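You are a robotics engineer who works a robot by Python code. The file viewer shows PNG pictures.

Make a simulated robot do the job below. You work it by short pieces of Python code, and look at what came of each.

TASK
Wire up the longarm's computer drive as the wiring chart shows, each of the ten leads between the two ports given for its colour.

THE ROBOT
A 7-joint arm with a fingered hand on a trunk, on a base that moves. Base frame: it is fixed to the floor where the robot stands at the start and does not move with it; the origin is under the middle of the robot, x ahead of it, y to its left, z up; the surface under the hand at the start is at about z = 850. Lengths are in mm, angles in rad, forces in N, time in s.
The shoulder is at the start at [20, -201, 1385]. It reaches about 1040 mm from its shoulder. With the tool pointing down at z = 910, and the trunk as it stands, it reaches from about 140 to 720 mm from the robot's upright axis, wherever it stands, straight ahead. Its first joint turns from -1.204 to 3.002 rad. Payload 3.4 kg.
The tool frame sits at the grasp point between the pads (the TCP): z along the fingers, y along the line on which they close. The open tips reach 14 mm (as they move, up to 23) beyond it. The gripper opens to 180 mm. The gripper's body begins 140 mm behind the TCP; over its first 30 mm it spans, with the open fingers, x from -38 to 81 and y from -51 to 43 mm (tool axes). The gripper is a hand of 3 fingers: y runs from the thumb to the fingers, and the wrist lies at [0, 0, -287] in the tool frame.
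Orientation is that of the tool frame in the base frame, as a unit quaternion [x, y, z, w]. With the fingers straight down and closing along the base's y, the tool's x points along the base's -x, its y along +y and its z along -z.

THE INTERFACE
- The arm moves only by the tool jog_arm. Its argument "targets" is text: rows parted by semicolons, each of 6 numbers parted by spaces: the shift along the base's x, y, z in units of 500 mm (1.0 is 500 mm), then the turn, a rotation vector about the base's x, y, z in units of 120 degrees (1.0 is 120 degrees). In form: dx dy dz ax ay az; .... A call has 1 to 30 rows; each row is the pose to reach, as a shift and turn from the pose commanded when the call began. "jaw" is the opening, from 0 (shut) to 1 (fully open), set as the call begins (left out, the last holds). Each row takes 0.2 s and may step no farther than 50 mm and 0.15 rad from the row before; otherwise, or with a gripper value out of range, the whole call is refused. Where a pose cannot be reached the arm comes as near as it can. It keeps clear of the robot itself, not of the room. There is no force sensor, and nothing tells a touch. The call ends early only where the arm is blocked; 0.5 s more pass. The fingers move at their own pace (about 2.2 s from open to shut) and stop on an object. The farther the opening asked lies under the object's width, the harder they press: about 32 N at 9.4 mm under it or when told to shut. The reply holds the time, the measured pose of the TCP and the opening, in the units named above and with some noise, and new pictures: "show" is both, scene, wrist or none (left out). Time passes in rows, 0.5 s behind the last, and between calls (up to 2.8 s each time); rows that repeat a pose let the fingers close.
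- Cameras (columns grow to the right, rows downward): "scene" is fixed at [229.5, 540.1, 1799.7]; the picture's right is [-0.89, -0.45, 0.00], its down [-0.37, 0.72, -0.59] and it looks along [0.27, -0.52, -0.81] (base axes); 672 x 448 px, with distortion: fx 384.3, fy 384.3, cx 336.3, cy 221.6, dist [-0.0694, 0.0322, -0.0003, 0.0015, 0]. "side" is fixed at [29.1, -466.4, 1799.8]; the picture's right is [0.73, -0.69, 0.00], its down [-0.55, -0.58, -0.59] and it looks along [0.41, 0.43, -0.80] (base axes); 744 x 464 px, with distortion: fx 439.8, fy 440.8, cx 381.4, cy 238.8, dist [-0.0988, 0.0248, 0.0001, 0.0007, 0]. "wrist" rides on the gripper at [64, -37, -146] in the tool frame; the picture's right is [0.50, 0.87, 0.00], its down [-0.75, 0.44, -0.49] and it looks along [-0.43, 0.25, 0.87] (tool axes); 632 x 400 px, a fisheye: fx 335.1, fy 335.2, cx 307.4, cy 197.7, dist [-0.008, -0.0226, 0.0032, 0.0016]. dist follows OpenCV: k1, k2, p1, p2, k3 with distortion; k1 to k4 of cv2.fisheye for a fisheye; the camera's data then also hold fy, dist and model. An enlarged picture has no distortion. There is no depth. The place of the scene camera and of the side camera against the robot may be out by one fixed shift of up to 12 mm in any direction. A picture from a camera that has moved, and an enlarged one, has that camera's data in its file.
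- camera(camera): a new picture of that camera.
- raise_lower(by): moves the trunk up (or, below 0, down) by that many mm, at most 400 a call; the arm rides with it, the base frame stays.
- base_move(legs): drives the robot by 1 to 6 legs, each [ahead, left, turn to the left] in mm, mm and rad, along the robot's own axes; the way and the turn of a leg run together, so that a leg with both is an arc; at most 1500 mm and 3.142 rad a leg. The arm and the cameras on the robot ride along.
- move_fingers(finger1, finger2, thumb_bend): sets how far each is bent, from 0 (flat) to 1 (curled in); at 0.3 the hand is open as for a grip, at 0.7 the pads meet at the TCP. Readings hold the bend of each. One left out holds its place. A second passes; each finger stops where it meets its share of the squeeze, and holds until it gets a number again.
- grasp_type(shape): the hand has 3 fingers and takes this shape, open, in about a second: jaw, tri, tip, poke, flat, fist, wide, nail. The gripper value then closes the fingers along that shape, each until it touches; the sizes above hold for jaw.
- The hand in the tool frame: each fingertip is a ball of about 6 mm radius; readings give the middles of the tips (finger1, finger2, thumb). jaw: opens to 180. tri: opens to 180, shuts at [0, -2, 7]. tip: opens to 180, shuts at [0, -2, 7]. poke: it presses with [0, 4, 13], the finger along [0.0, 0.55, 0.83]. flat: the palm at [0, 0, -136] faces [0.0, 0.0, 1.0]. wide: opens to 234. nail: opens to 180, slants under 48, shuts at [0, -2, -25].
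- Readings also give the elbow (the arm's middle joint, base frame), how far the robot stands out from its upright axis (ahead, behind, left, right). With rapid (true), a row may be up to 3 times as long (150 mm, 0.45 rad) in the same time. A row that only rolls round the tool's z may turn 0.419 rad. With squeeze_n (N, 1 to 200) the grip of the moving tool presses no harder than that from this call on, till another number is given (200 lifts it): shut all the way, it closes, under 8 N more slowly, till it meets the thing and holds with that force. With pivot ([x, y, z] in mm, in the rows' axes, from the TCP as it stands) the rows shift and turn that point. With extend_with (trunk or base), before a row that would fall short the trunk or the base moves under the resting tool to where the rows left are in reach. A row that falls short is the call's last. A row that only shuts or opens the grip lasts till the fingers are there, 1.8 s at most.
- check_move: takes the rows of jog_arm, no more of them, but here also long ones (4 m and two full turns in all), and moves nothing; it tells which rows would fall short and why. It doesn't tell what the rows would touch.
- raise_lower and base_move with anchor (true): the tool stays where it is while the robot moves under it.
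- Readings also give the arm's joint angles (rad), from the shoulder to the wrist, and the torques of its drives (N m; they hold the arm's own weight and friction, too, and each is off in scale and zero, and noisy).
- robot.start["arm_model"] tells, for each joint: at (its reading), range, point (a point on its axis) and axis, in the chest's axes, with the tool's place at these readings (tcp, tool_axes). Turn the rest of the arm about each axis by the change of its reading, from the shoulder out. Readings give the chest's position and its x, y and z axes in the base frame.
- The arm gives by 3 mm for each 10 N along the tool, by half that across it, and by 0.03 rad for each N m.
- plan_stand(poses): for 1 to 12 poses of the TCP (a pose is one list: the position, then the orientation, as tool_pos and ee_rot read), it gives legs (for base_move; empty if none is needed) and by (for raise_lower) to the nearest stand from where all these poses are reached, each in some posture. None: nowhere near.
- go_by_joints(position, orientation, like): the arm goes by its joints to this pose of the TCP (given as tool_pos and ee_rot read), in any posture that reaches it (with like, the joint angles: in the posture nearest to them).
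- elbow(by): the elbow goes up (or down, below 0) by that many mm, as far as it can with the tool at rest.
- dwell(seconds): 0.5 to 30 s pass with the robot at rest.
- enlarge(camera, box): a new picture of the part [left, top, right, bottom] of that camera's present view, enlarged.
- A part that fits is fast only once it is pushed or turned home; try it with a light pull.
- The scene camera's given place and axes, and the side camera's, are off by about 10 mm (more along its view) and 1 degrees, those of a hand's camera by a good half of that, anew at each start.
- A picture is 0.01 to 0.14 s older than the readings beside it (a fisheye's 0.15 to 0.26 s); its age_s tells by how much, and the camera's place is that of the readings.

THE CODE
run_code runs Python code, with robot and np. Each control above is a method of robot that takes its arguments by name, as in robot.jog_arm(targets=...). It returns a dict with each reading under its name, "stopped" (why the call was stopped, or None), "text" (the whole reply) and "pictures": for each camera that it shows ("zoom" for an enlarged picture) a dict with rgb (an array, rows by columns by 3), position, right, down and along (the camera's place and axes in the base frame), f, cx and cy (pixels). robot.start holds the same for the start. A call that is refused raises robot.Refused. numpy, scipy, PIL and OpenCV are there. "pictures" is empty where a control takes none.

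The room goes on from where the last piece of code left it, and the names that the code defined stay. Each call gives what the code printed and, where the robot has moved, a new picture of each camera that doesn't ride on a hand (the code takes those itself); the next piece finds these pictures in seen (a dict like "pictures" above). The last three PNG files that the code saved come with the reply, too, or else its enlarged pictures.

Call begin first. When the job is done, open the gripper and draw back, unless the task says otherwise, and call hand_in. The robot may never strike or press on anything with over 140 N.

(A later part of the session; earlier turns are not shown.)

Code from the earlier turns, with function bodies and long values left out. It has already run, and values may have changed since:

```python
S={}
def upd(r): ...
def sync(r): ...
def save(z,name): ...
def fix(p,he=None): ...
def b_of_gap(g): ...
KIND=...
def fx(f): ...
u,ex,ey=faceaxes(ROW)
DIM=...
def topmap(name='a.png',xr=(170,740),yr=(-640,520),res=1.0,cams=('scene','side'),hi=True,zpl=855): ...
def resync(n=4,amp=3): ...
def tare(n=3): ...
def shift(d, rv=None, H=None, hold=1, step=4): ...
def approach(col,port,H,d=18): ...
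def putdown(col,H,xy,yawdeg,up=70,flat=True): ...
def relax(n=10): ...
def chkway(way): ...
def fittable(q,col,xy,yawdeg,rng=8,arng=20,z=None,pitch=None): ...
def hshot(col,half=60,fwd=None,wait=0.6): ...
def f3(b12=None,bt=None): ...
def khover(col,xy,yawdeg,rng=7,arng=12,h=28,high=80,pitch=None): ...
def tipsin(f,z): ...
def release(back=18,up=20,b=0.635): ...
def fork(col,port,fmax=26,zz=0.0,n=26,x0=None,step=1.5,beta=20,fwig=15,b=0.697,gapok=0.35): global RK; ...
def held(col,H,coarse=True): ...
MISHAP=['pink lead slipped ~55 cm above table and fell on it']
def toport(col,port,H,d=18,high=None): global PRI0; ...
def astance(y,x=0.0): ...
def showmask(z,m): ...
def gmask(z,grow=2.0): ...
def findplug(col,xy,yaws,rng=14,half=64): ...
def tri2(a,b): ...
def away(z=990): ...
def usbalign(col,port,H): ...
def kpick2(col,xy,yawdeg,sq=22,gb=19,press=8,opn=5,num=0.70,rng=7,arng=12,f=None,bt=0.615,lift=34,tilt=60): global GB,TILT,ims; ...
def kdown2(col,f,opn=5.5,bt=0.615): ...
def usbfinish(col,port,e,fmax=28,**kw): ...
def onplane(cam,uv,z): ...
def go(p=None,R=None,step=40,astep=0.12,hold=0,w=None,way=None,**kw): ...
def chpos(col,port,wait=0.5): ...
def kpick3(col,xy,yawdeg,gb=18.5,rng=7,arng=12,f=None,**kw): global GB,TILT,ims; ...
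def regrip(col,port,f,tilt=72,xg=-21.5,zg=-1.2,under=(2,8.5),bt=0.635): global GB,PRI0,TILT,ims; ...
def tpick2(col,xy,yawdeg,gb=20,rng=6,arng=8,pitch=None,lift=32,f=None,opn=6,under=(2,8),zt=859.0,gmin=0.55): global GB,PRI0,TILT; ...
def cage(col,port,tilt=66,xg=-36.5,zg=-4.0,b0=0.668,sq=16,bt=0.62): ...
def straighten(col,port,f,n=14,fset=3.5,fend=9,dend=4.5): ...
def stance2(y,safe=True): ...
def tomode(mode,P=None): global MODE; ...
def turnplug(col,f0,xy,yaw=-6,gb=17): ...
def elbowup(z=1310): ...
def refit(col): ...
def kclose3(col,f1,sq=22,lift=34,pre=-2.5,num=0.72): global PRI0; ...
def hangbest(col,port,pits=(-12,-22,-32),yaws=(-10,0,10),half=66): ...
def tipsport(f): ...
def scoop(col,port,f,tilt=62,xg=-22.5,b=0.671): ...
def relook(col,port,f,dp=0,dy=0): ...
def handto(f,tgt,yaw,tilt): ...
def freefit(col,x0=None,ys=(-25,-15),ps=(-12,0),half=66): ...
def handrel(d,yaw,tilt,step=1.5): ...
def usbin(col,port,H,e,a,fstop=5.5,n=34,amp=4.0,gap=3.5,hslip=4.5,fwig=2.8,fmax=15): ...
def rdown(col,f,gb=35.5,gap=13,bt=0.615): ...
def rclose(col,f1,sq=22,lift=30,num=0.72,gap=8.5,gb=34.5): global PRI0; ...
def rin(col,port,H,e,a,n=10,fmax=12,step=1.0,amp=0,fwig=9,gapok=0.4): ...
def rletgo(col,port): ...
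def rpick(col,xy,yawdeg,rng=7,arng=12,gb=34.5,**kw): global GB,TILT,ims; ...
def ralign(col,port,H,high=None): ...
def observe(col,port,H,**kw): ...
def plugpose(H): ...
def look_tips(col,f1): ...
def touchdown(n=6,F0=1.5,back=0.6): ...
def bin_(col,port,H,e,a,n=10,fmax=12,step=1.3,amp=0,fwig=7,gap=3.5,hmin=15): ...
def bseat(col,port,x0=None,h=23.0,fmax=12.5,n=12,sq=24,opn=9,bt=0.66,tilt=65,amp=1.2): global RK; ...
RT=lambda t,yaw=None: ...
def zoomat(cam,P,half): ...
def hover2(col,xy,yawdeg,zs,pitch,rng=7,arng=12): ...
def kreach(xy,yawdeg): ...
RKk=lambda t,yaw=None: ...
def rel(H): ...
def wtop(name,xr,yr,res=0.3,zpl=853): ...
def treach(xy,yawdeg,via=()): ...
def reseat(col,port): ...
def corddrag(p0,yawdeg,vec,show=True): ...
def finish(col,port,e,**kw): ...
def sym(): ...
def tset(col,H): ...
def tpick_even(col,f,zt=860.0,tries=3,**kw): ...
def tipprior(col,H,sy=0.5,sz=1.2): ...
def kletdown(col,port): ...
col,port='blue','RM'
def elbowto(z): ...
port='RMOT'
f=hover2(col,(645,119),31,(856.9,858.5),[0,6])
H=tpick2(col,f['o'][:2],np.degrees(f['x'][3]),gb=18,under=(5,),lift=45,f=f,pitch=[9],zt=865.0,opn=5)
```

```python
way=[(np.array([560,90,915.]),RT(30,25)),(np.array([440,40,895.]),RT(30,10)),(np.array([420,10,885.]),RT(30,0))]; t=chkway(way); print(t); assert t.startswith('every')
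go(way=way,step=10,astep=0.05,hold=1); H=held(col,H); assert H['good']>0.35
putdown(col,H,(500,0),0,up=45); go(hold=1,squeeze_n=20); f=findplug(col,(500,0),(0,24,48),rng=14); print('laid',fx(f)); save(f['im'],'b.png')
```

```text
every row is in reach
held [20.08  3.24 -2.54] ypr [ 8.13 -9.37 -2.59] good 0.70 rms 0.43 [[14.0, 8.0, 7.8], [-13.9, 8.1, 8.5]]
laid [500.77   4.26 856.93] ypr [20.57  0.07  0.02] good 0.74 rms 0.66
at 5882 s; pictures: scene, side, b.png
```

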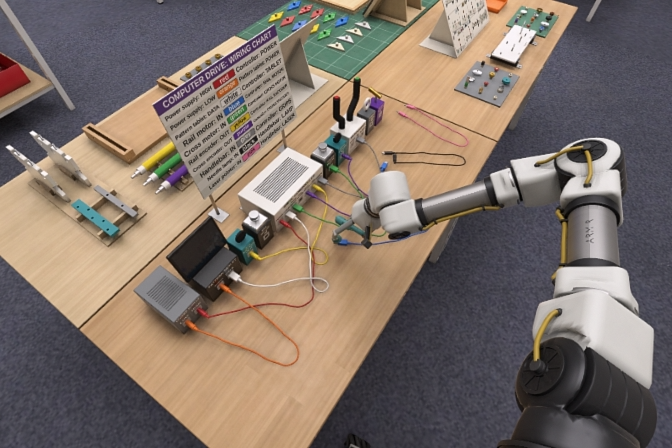

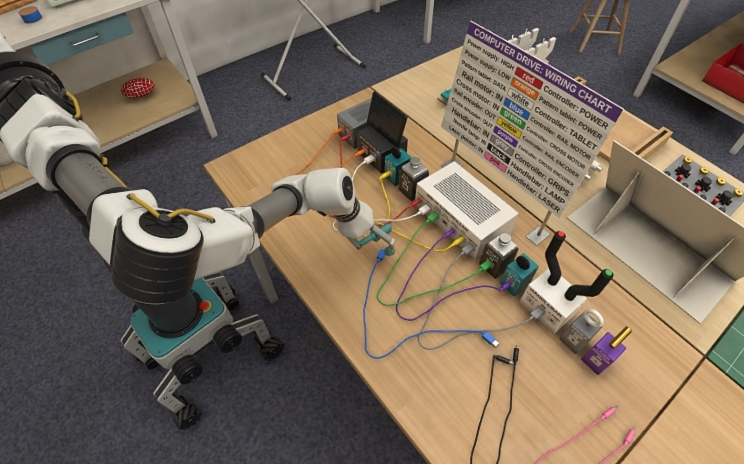

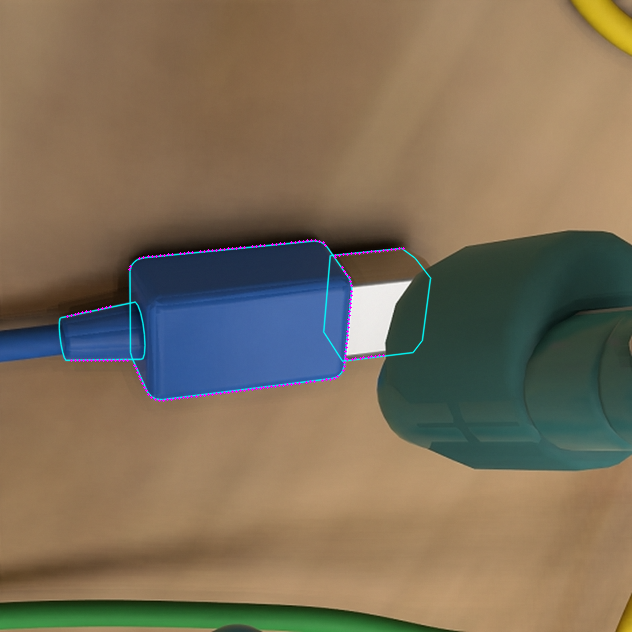

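```python
fb=f; tomode('K'); TILT=np.radians(60); GB=20; S['gw']=None
t=kreach(fb['o'][:2],20.6); print(t)
if not t.startswith('every'): stance2(480); t=kreach(fb['o'][:2],20.6); print(t)
assert t.startswith('every')
H=kpick3(col,fb['o'][:2],20.6,gb=20,rng=5,arng=6,sq=27,num=0.74); print(sym(),S['last']['joint angles'])
```

```text
every row is in reach
hover [500.22   7.19 856.91] ypr [20.72  0.16 -0.05] good 0.90 rms 0.40 sync [ 0.02 -0.17 -0.34] elbow [82.2, -26.4, 1366.8]
down [499.06   7.43 856.92] ypr [22.18 -0.12 -0.04] good 0.87 rms 0.38 [[-21.4, -21.5, 0.1], [-19.4, 20.2, 0.4]]  4.0 3.0 2.8 2.2 0.1 -0.4 -3.5
[[13.3, 9.8, 5.1], [-12.8, 7.7, 5.8]] [-7.7 -4.7  4.9] 2.6 2.1 -0.9 -1.2 Traceback (most recent call last):
  File "code393", line 5, in <module>
    H=kpick3(col,fb['o'][:2],20.6,gb=20,rng=5,arng=6,sq=27,num=0.74); print(sym(),S['last']['joint angles'])
  File "code233", line 23, in kpick3
    f1=kdown2(col,f); ims.append(f1['im']); return kclose2(col,f1,**kw)
                                                   ~~~~~~~^^^^^^^^^^^^^
  File "code265", line 6, in kclose3
    go(S['p']+[0,0,-0.7],hold=1); F=feel(); print('%.1f'%F[2],end=' ')
    ~~^^^^^^^^^^^^^^^^^^^^^^^^^^
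  File "code229", line 8, in go
    if zl<ZT+1.0 and zl<zn-0.1: raise Exception('fingertips below table %.1f'%zl)
                                ^^^^^^^^^^^^^^^^^^^^^^^^^^^^^^^^^^^^^^^^^^^^^^^^^
Exception: fingertips below table 851.5
at 5923 s; pictures: scene, side, 12588_zoom.png, 12596_zoom.png, 12607_zoom.png
```

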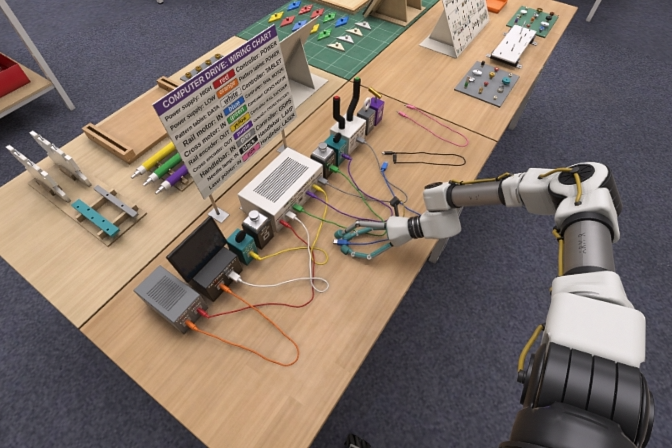

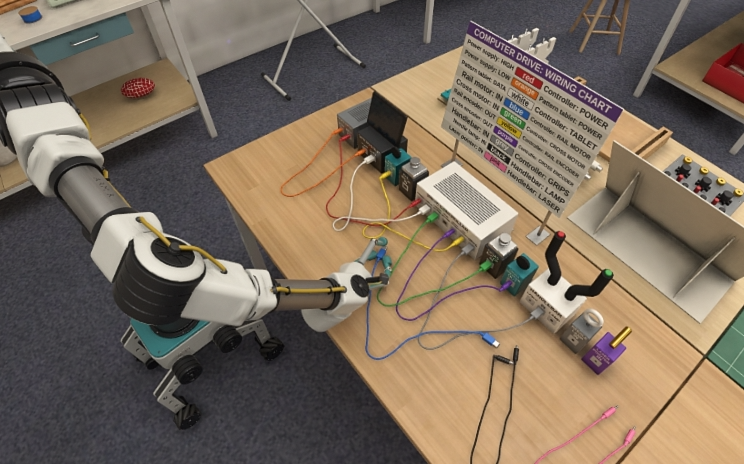

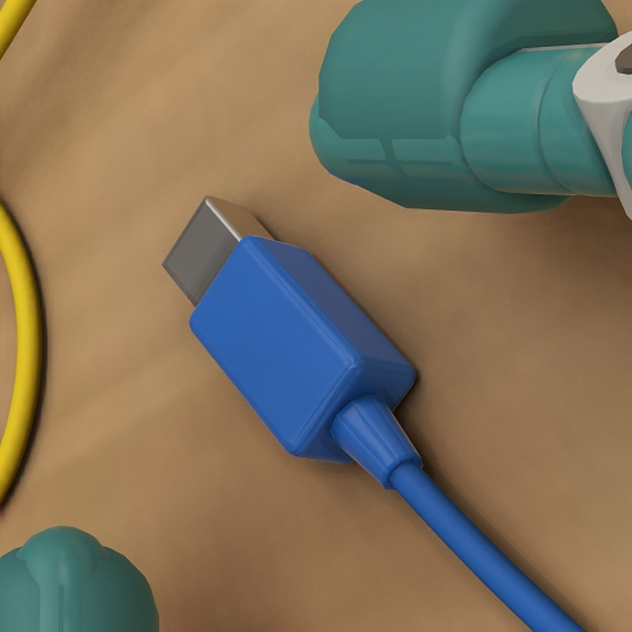

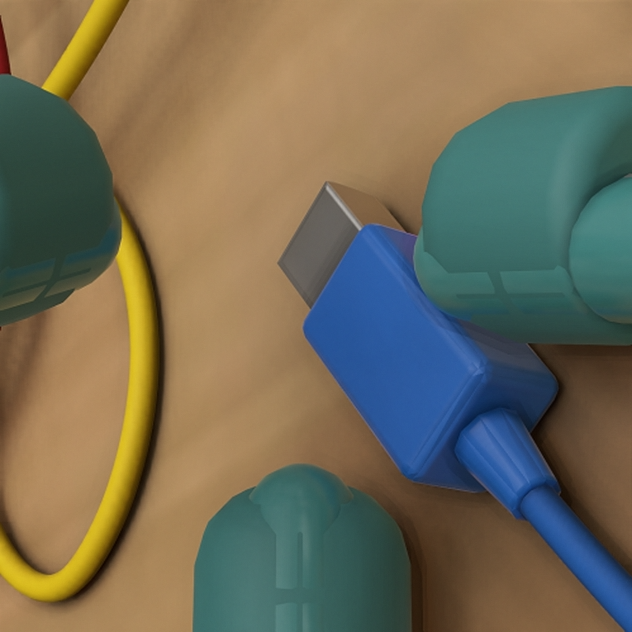

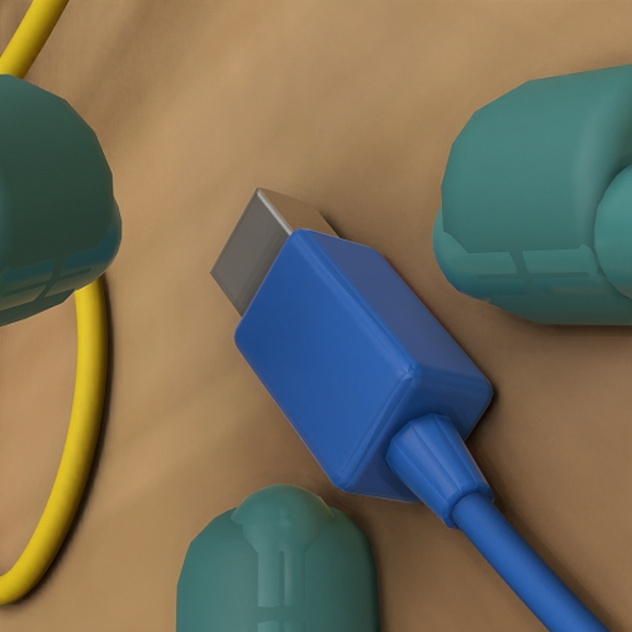

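```python
f3(b_of_gap(22)); go(S['p']+[0,0,12],step=4,hold=3); upd(robot.dwell(seconds=2)); print(S['last']['joint angles'],S['last']['elbow']); d=resync(); upd(robot.dwell(seconds=1)); print(S['last']['joint angles'],d)
p,z=hshot(col); f=fittable(fix(z),col,(499,7),22,rng=4,arng=8); print(fx(f),np.round(tipsin(f,z),1).tolist()); save(f['im'],'b.png')
```

```text
[-0.335, 1.503, -0.428, 1.396, -2.744, -0.504, 0.901] [36.7, -29.9, 1315.0]
[-0.335, 1.501, -0.429, 1.396, -2.742, -0.504, 0.899] [-1.07  0.25  0.25]
[497.23   8.78 856.9 ] ypr [30.7  -0.01  0.05] good 0.50 rms 0.43 [[-23.8, -15.1, 5.7], [-17.6, 18.5, 5.4], [-1.8, -2.0, 36.3]]
at 5932 s; pictures: scene, side, b.png
```

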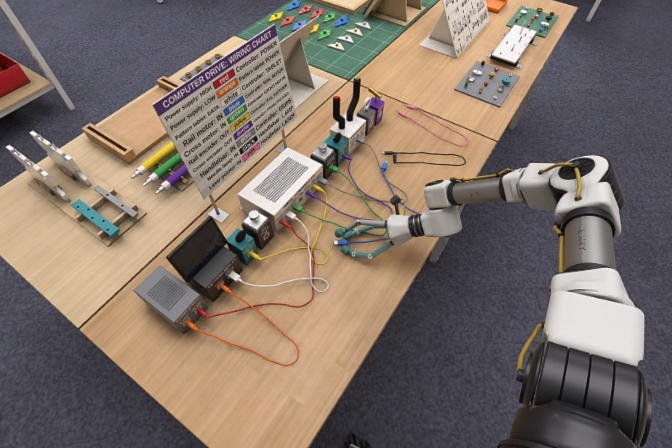

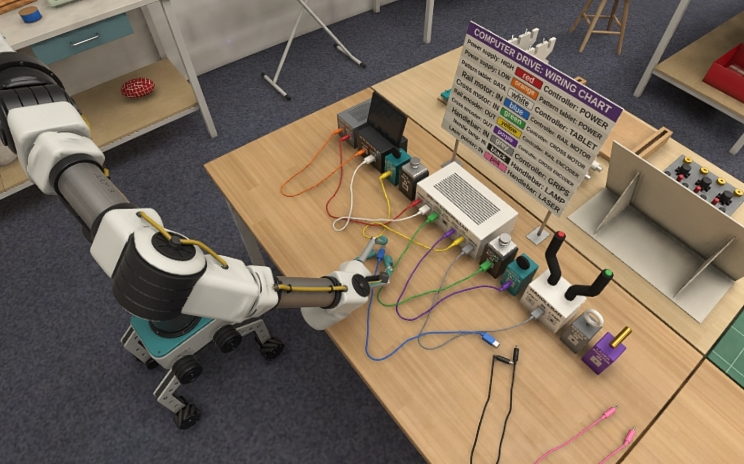

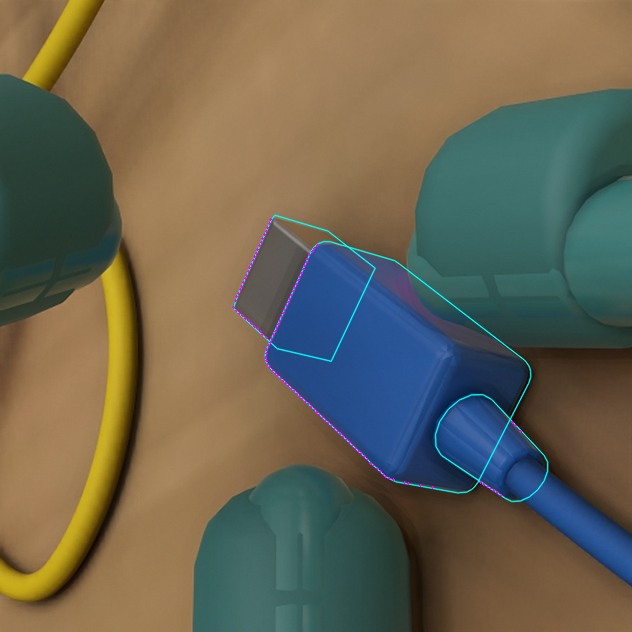

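```python
go(S['p']+[0,0,60],step=15); go(np.array([480,20,1080.]),step=25,hold=1); f3(0.56,0.56)
def rejoint(P,R,like=(0.4,1.5,-1.1,2.1,0.0,-0.6,-1.5)):
    r=upd(robot.go_by_joints(position=[float(v) for v in P],orientation=[float(v) for v in R.as_quat()],like=list(like))); print(r['stopped']); upd(robot.dwell(seconds=0.6)); sync(S['last']); resync(); print(S['last']['joint angles'],S['last']['elbow'])
rejoint([520,40,1080],RKk(48,0))
stance2(430); t=kreach((497,9),30); print(t,S['last']['joint angles'])
```

```text
None
[0.38, 1.894, -1.066, 2.126, 0.079, -0.272, -1.497] [-0.7, -19.8, 1463.4]
base [-1.3, 431.8, -0.003] tool [514.9, -67.7, 1086.3] elbow [-0.4, -142.8, 1466.6]
every row is in reach [0.382, 1.897, -1.068, 2.133, 0.072, -0.279, -1.491]
at 5952 s; pictures: scene, side
```

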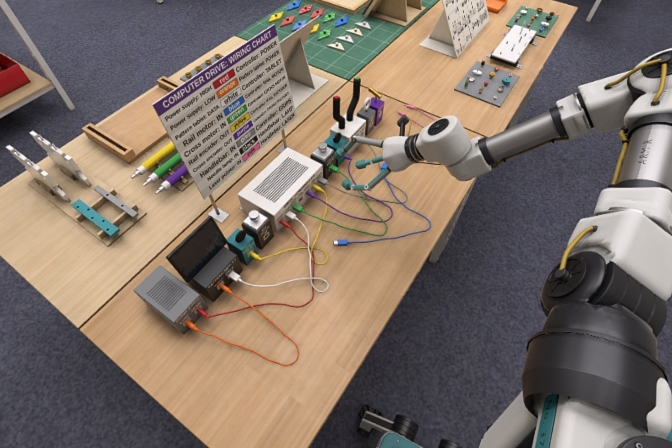

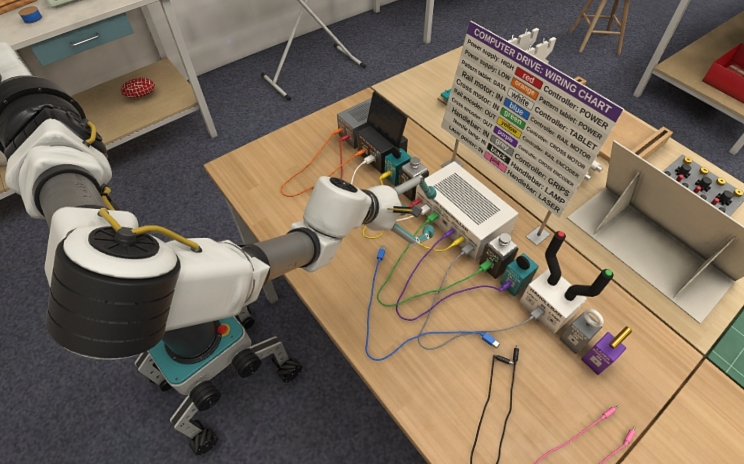

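```python
go(np.array([500,-10,985.]),RKk(52,5),step=25,hold=1); elbowto(1180)
TILT=np.radians(60); GB=20; S['gw']=None
f=khover(col,(497,9),29,rng=6,arng=10); print(S['last']['joint angles'])
assert abs(S['last']['joint angles'][4])<2.0
H=kpick3(col,f['o'][:2],29,gb=20,f=f,sq=27,num=0.74); print(sym(),S['last']['joint angles'])
```

```text
elbow [10.6, -158.5, 1373.5] [0.67, 1.695, -1.506, 2.077, -0.518, -0.356, -1.141]
hover [495.65   8.22 856.9 ] ypr [30.98  0.15  0.13] good 0.67 rms 0.47 sync [ 0.19 -0.18 -0.57] elbow [97.1, -143.2, 1370.8]
[1.236, 1.389, -2.224, 1.475, -2.274, -0.545, 0.429]
Traceback (most recent call last):
  File "code396", line 4, in <module>
    assert abs(S['last']['joint angles'][4])<2.0
           ^^^^^^^^^^^^^^^^^^^^^^^^^^^^^^^^^^^^^
AssertionError
at 5970 s; pictures: scene, side, 12687_zoom.png
```

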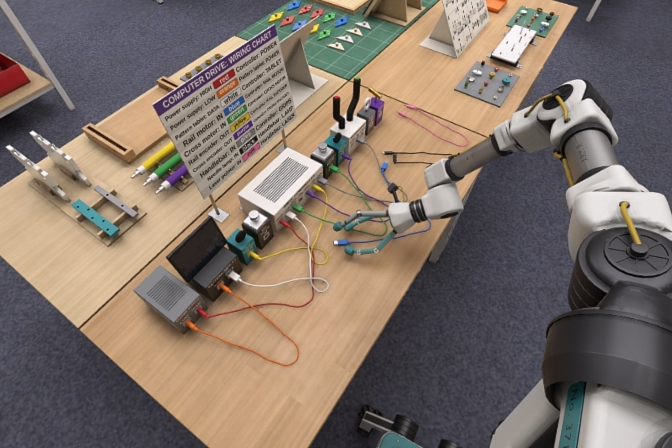

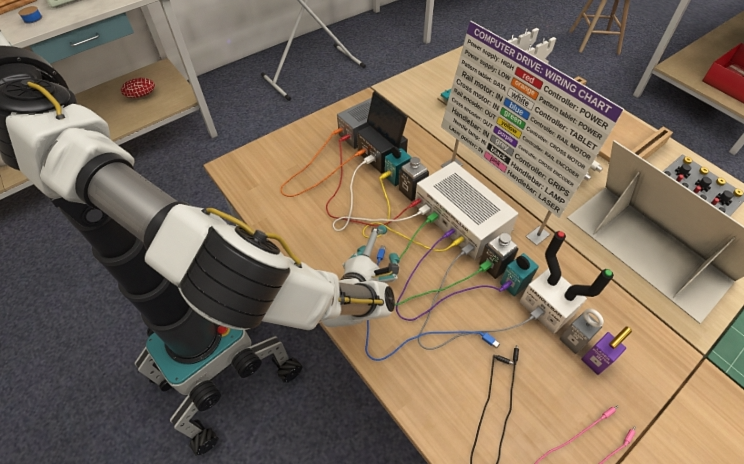

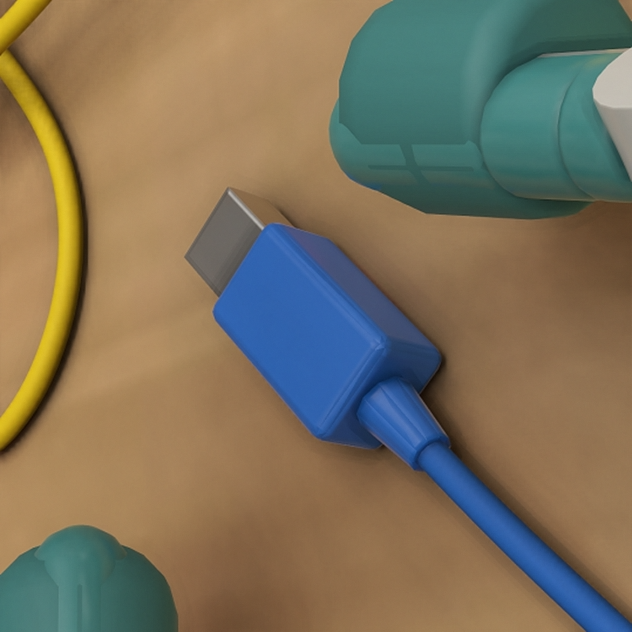

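```python
go(S['p']+[0,0,50],step=15,hold=1); astance(430,x=-120); print(S['last']['joint angles'])
f=khover(col,(496,8),31,rng=6,arng=8); print(S['last']['joint angles']); upd(robot.dwell(seconds=1.5)); print(S['last']['joint angles'])
```

```text
base [-127.4, 430.3, 0.004] tool [479.2, -1.0, 951.7] elbow [35.6, -129.1, 1383.3] [-1.45  0.47  0.53]
[1.438, 1.258, -2.203, 1.379, -2.553, -0.4, 0.846]
hover [496.33   9.57 856.91] ypr [30.87  0.23  0.01] good 0.86 rms 0.41 sync [-0.49  0.54  0.32] elbow [61.6, -112.6, 1349.9]
[1.264, 1.159, -2.138, 1.194, -2.492, -0.532, 0.789]
[1.264, 1.159, -2.138, 1.194, -2.492, -0.532, 0.789]
at 5986 s; pictures: scene, side, 12715_zoom.png
```

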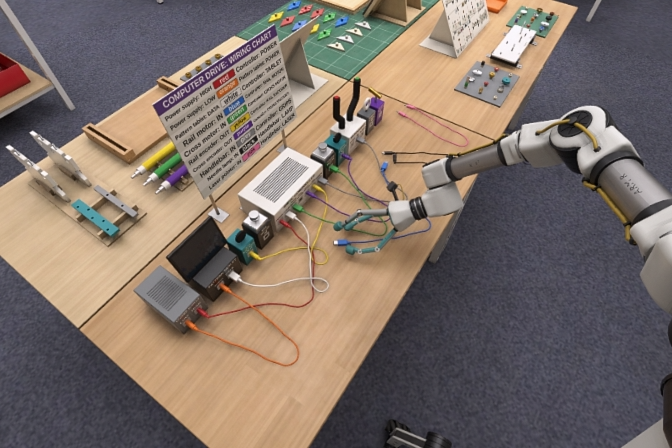

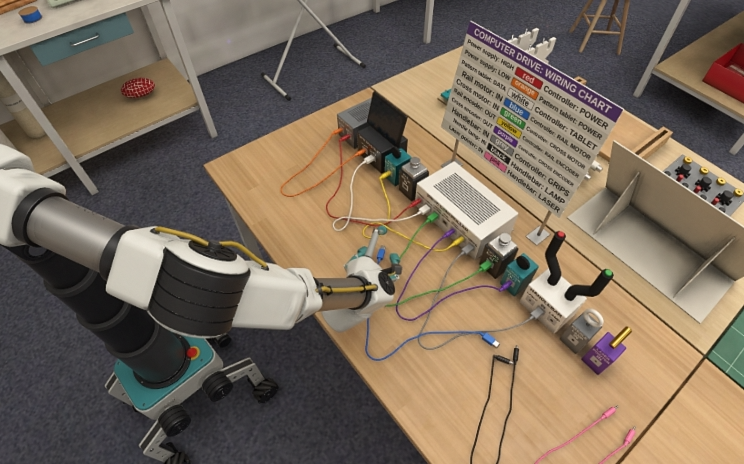

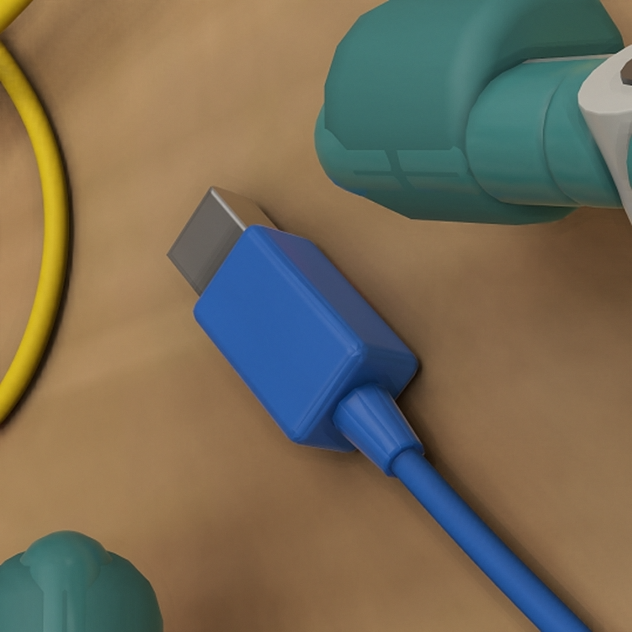

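```python
go(S['p']+[0,0,110],step=20,hold=1)
rejoint(S['p'],S['R'],like=[-0.248,0.93,-0.059,1.506,-1.108,0.518,-1.337])
f=khover(col,(496,9),31,rng=5,arng=6); print(S['last']['joint angles'])
assert abs(S['last']['joint angles'][4])<2.0 and S['last']['elbow'][2]>1050
H=kpick3(col,f['o'][:2],31,gb=20,f=f,sq=27,num=0.74); print(sym(),S['last']['joint angles'])
```

```text
None
[-0.093, 1.023, -0.106, 1.407, -1.052, 0.627, -1.292] [-90.5, -100.4, 1216.2]
hover [499.05  11.01 856.92] ypr [30.54 -0.01 -0.08] good 0.84 rms 0.48 sync [0.71 1.08 0.05] elbow [-69.7, -43.7, 1149.1]
[0.005, 0.805, -0.155, 1.133, -1.033, 0.695, -1.59]
down [497.11   9.41 856.91] ypr [30.86  0.05  0.01] good 0.75 rms 0.35 [[-21.2, -16.7, 0.1], [-20.9, 17.7, -0.2]]  -1.8 -4.9
[[15.9, 9.4, 7.3], [-14.9, 9.3, 7.4]] [ 1.3  1.  -0.9] -0.6 -1.1 -3.9 tips [[-22.0, -14.4, 0.8], [-20.9, 15.6, -0.5]] g 0.71 [ 1.3  1.4 -4. ]
[[10.9, 2.4, 6.4], [-13.2, 2.9, 5.7]] [ 0.7  0.8 -0.4]
[[10.9, 2.4, 6.4], [-13.2, 2.9, 5.7]]
held [22.67  1.23  4.36] ypr [ 1.   -1.89 -0.13] good 0.71 rms 0.37 tips in plug [[-20.5, -11.8, 1.5], [-20.8, 11.7, -0.4]] [[10.9, 2.4, 6.4], [-12.6, 4.4, 6.8]]
True [0.007, 0.799, -0.159, 1.129, -1.033, 0.679, -1.585]
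at 6021 s; pictures: scene, side, a.png
```

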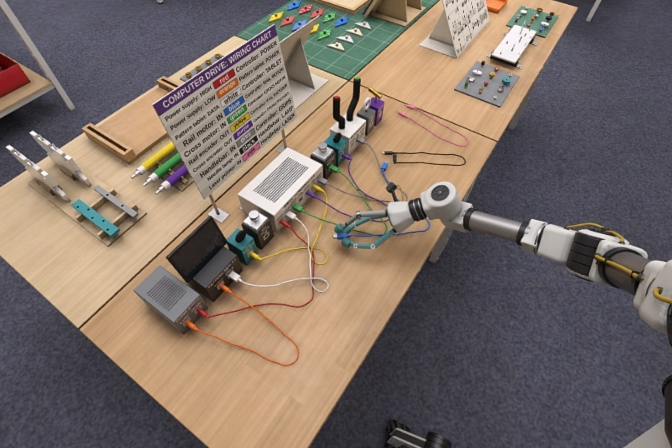

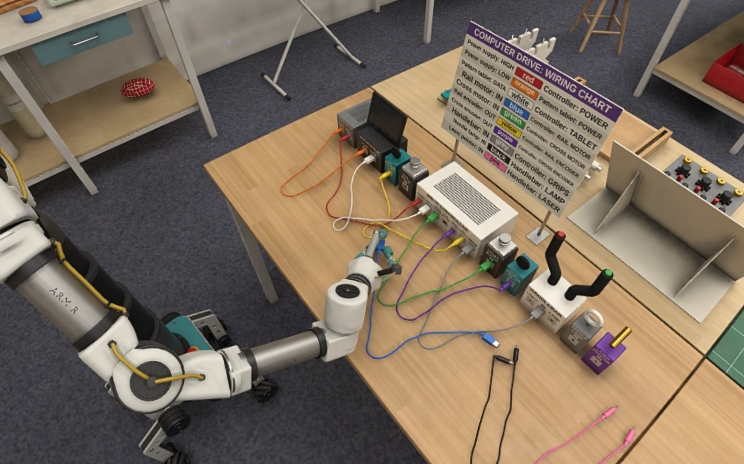

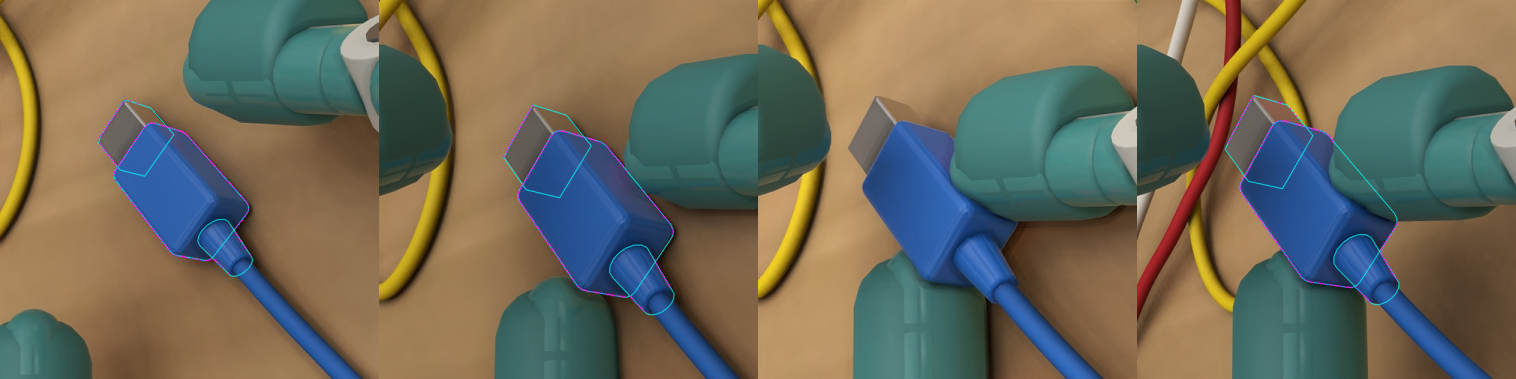

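```python
go(S['p']+[-15,0,45],step=8,hold=1); stance2(555,safe=False); H=held(col,H); print(rel(H),S['p']); assert H['good']>0.4
P,R=approach(col,port,H,d=18); way=[(np.r_[P[:2]-35*u[:2],925.],R),(P-14*u+[0,0,4],R),(P+28*u,R)]; t=chkway(way); print(t); assert t.startswith('every')
go(way=way[:1],step=10,astep=0.05,hold=1); H=held(col,H); print(rel(H),S['last']['joint angles'],S['last']['elbow'])
def kalign(col,port,H,**kw):
    H,e,a=toport(col,port,H,**kw); H=tipprior(col,H); H['pri']=(H['pri'][0],H['at'][1],0.5,1.5)
    for k in range(3):
        if np.abs(a).max()<0.9 and np.hypot(e[1],e[2])<0.6 and k>0: break
        shift([-2.8-e[0],-e[1],-e[2]],np.radians([-a[2],-a[1],-a[0]]),H); H,e,a=observe(col,port,H)
    save(H['im'],'c.png'); return H,e,a
H,e,a=kalign(col,port,H)
```

```text
base [2.8, 548.0, -0.0] tool [590.9, 112.9, 942.1] elbow [30.0, 49.8, 1176.7]
held [22.64  1.17  4.56] ypr [ 1.01 -2.58 -0.23] good 0.73 rms 0.42 [[10.9, 2.4, 6.4], [-12.3, 3.5, 6.1]]
[[-20.5, -11.7, 1.5], [-20.9, 11.5, 0.8]] [590.89 117.29 944.67]
every row is in reach
held [22.74  1.35  4.94] ypr [ 1.32 -3.22 -0.39] good 0.75 rms 0.45 [[10.9, 2.4, 6.4], [-12.3, 3.5, 6.1]]
[[-20.7, -11.8, 1.3], [-21.0, 11.4, 0.7]] [0.29, 1.215, -1.126, 1.71, -0.553, -0.604, -1.159] [78.5, -2.2, 1270.3]
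e [-18.71  -0.17  -0.11] ang [ 0.3  0.3 -0.7] hand 22.7 [0.8 3.8] [ 1.5 -2.8] g 0.73 ncc 0.94 F [0.1 0.1 0.2]
e [-10.07   0.08   0.89] ang [ 0.3  0.3 -1. ] hand 22.7 [0.7 3.8] [ 1.6 -2.7] g 0.69 ncc 0.91 F [ 0.7  0.3 -0.1]
e [-4.53  0.15 -0.72] ang [ 0.4  0.4 -0.8] hand 22.7 [0.7 3.8] [ 1.6 -2.7] g 0.73 ncc 0.89 F [ 0.5  0.2 -0.3]
e [-2.96  0.14  0.41] ang [ 0.4  0.3 -0.8] hand 22.7 [0.8 3.8] [ 1.5 -2.7] g 0.74 ncc 0.89 F [ 0.9  0.2 -0.4]
e [-3.02 -0.49 -0.59] ang [-0.1  0.3 -0.1] hand 22.8 [0.8 3.7] [ 1.5 -2.7] g 0.74 ncc 0.89 F [ 3.7  0.3 -1.7]
e [-3.02  0.28 -0.27] ang [-0.2 -0.1  0.3] hand 22.8 [0.8 3.7] [ 1.5 -2.7] g 0.73 ncc 0.89 F [ 1.6  0.1 -1. ]
at 6049 s; pictures: scene, side, c.png
```

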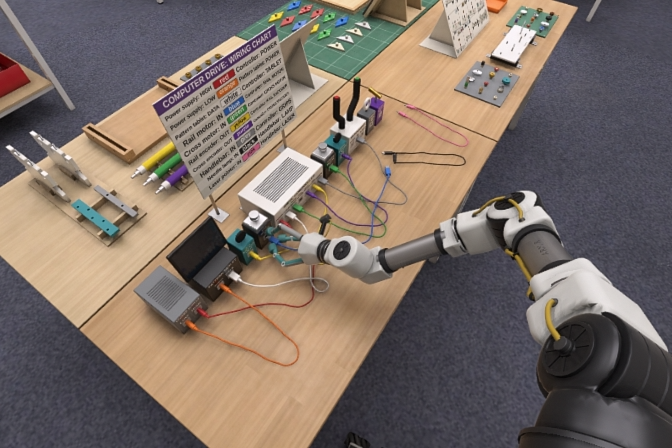

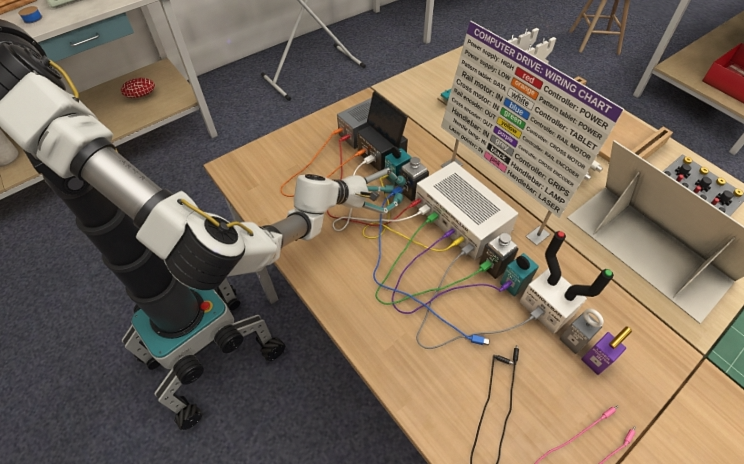

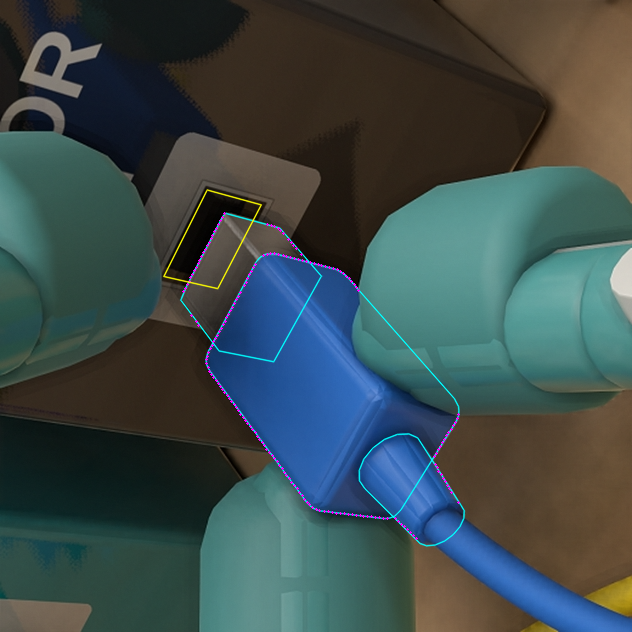

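```python
import datetime, inspect
shift([0.9,-0.2,0.2]); tare(2)
H,e,a=observe(col,port,H,pin=True,coarse=False)
H,e,a=bin_(col,port,H,e,a,n=14,fmax=11,step=1.3,amp=1.3,fwig=7,gap=5,hmin=17.5)
```

```text
e [-1.76  0.54  0.82] ang [-0.3 -0.2  0.3] hand 22.8 [0.8 3.7] [ 1.5 -2.8] g 0.75 ncc 0.89 F [-0.5 -0.   0.4]
 [-1.3 0.4 -0.1 a-0,-0,0 h22.8 z3.7 F2.1] [-0.5 -0.0 -0.1 a0,0,0 h22.6 z3.9 F1.1] [0.8 -0.3 0.0 a0,0,0 h22.6 z3.9 F2.9] [1.1 -0.4 0.1 a0,0,0 h22.4 z3.9 F2.6] [2.0 -0.2 -0.1 a-0,-0,0 h22.0 z3.7 F3.1] [2.2 -0.2 0.1 a0,-1,0 h21.8 z3.5 F4.4] [2.8 -0.2 0.1 a1,-1,-0 h21.6 z3.4 F4.2] [4.0 -0.2 0.1 a1,-1,0 h21.4 z3.1 F4.3] [5.3 -0.2 0.1 a1,1,0 h21.4 z3.2 F6.6] [5.9 -0.1 0.0 a1,-0,0 h21.1 z3.0 F7.6] [6.0 -0.1 0.1 a0,-1,0 h20.9 z3.0 F8.5] [6.1 -0.2 0.1 a1,-1,0 h20.5 z2.9 F7.4] [6.6 -0.2 0.1 a-0,-1,0 h20.1 z2.5 F10.5] [6.9 -0.3 0.3 a-1,-1,0 h19.2 z2.2 F11.0]e [ 6.99 -0.25  0.23] ang [-1.1 -0.9  0.1] hand 19.8 [-0.2  2.5] [ 0.5 -3.6] g 0.80 ncc 0.85 F [12.4  0.7 -0.7]
 [[12.0, 6.0, 5.9], [-12.2, 5.3, 6.6], [-0.2, -25.2, 6.7]] g 0.80 ncc 0.85
at 6061 s; pictures: scene, side, a.png
```

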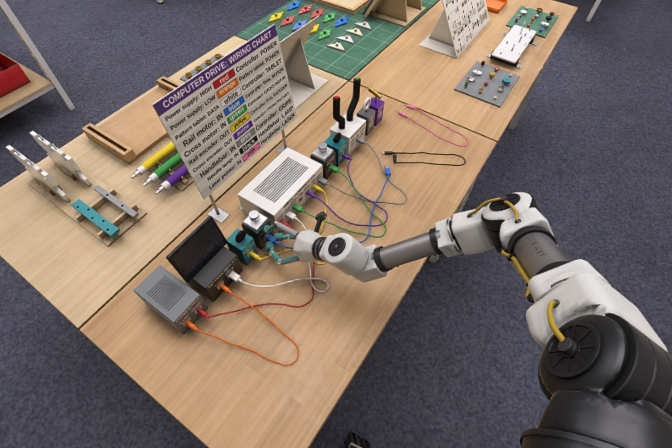

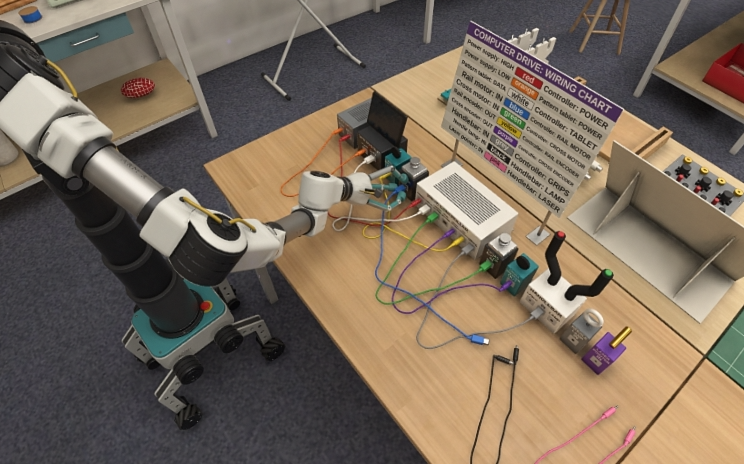

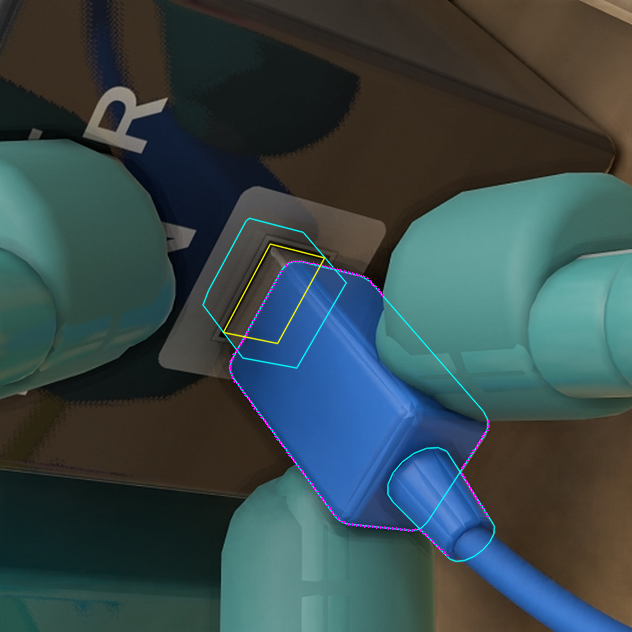

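```python
l=DIM[KIND[col]]['l']; relax(12); release(b=0.64); go(hold=1,squeeze_n=25); S['hx']=np.array([e[0]+0.3-l,0,0,0,-0.03,0])
f=fork(col,port,fmax=17,fwig=99,n=14,step=1.4,zz=1.2,beta=25)
```

```text
depth 7.6 ang [-0.2 -0.9  0.5] tips [[-40.4, -15.1, 0.0], [-40.4, 14.9, 1.0], [-21.7, -0.1, 36.3]] g 0.85 ncc 0.96 F [-3.6 -1.5  0.8]
[d7.7 a-2,1 m-36,0.2,0.2 F-0 g0.7] [d7.7 a-1,1 m-37,0.1,-0.4 F1 g0.7] [d7.7 a-2,1 m-37,-0.5,0.4 F6 g0.6] [d7.6 a-2,1 m-37,-0.5,-0.1 F6 g0.7] [d7.5 a-2,-1 m-36,-0.7,0.2 F7 g0.7] [d8.0 a-1,-1 m-34,-0.6,-0.4 F11 g0.7] [d7.9 a-1,-1 m-34,-0.4,-0.4 F12 g0.7] [d8.1 a-1,-2 m-33,-0.2,-1.8 F13 g0.7] [d8.4 a-1,-1 m-34,-0.1,-0.8 F13 g0.7] [d12.5 a-0,1 m-34,-0.2,-0.6 F10 g0.7] [d12.7 a0,0 m-34,-0.0,-0.6 F14 g0.7] [d12.4 a0,-1 m-33,-0.2,-3.2 F14 g0.7] [d12.3 a0,-2 m-34,0.2,-1.9 F17 g0.7] depth 12.6 ang [-0.   0.1  0.2] tips [[-47.3, -17.5, 5.4], [-47.0, 16.8, 5.4], [-29.0, -0.8, 42.1]] g 0.83 ncc 0.95 F [ 2.9  0.  -1.3]
GAP -0.4
at 6096 s; pictures: scene, side, a.png
```

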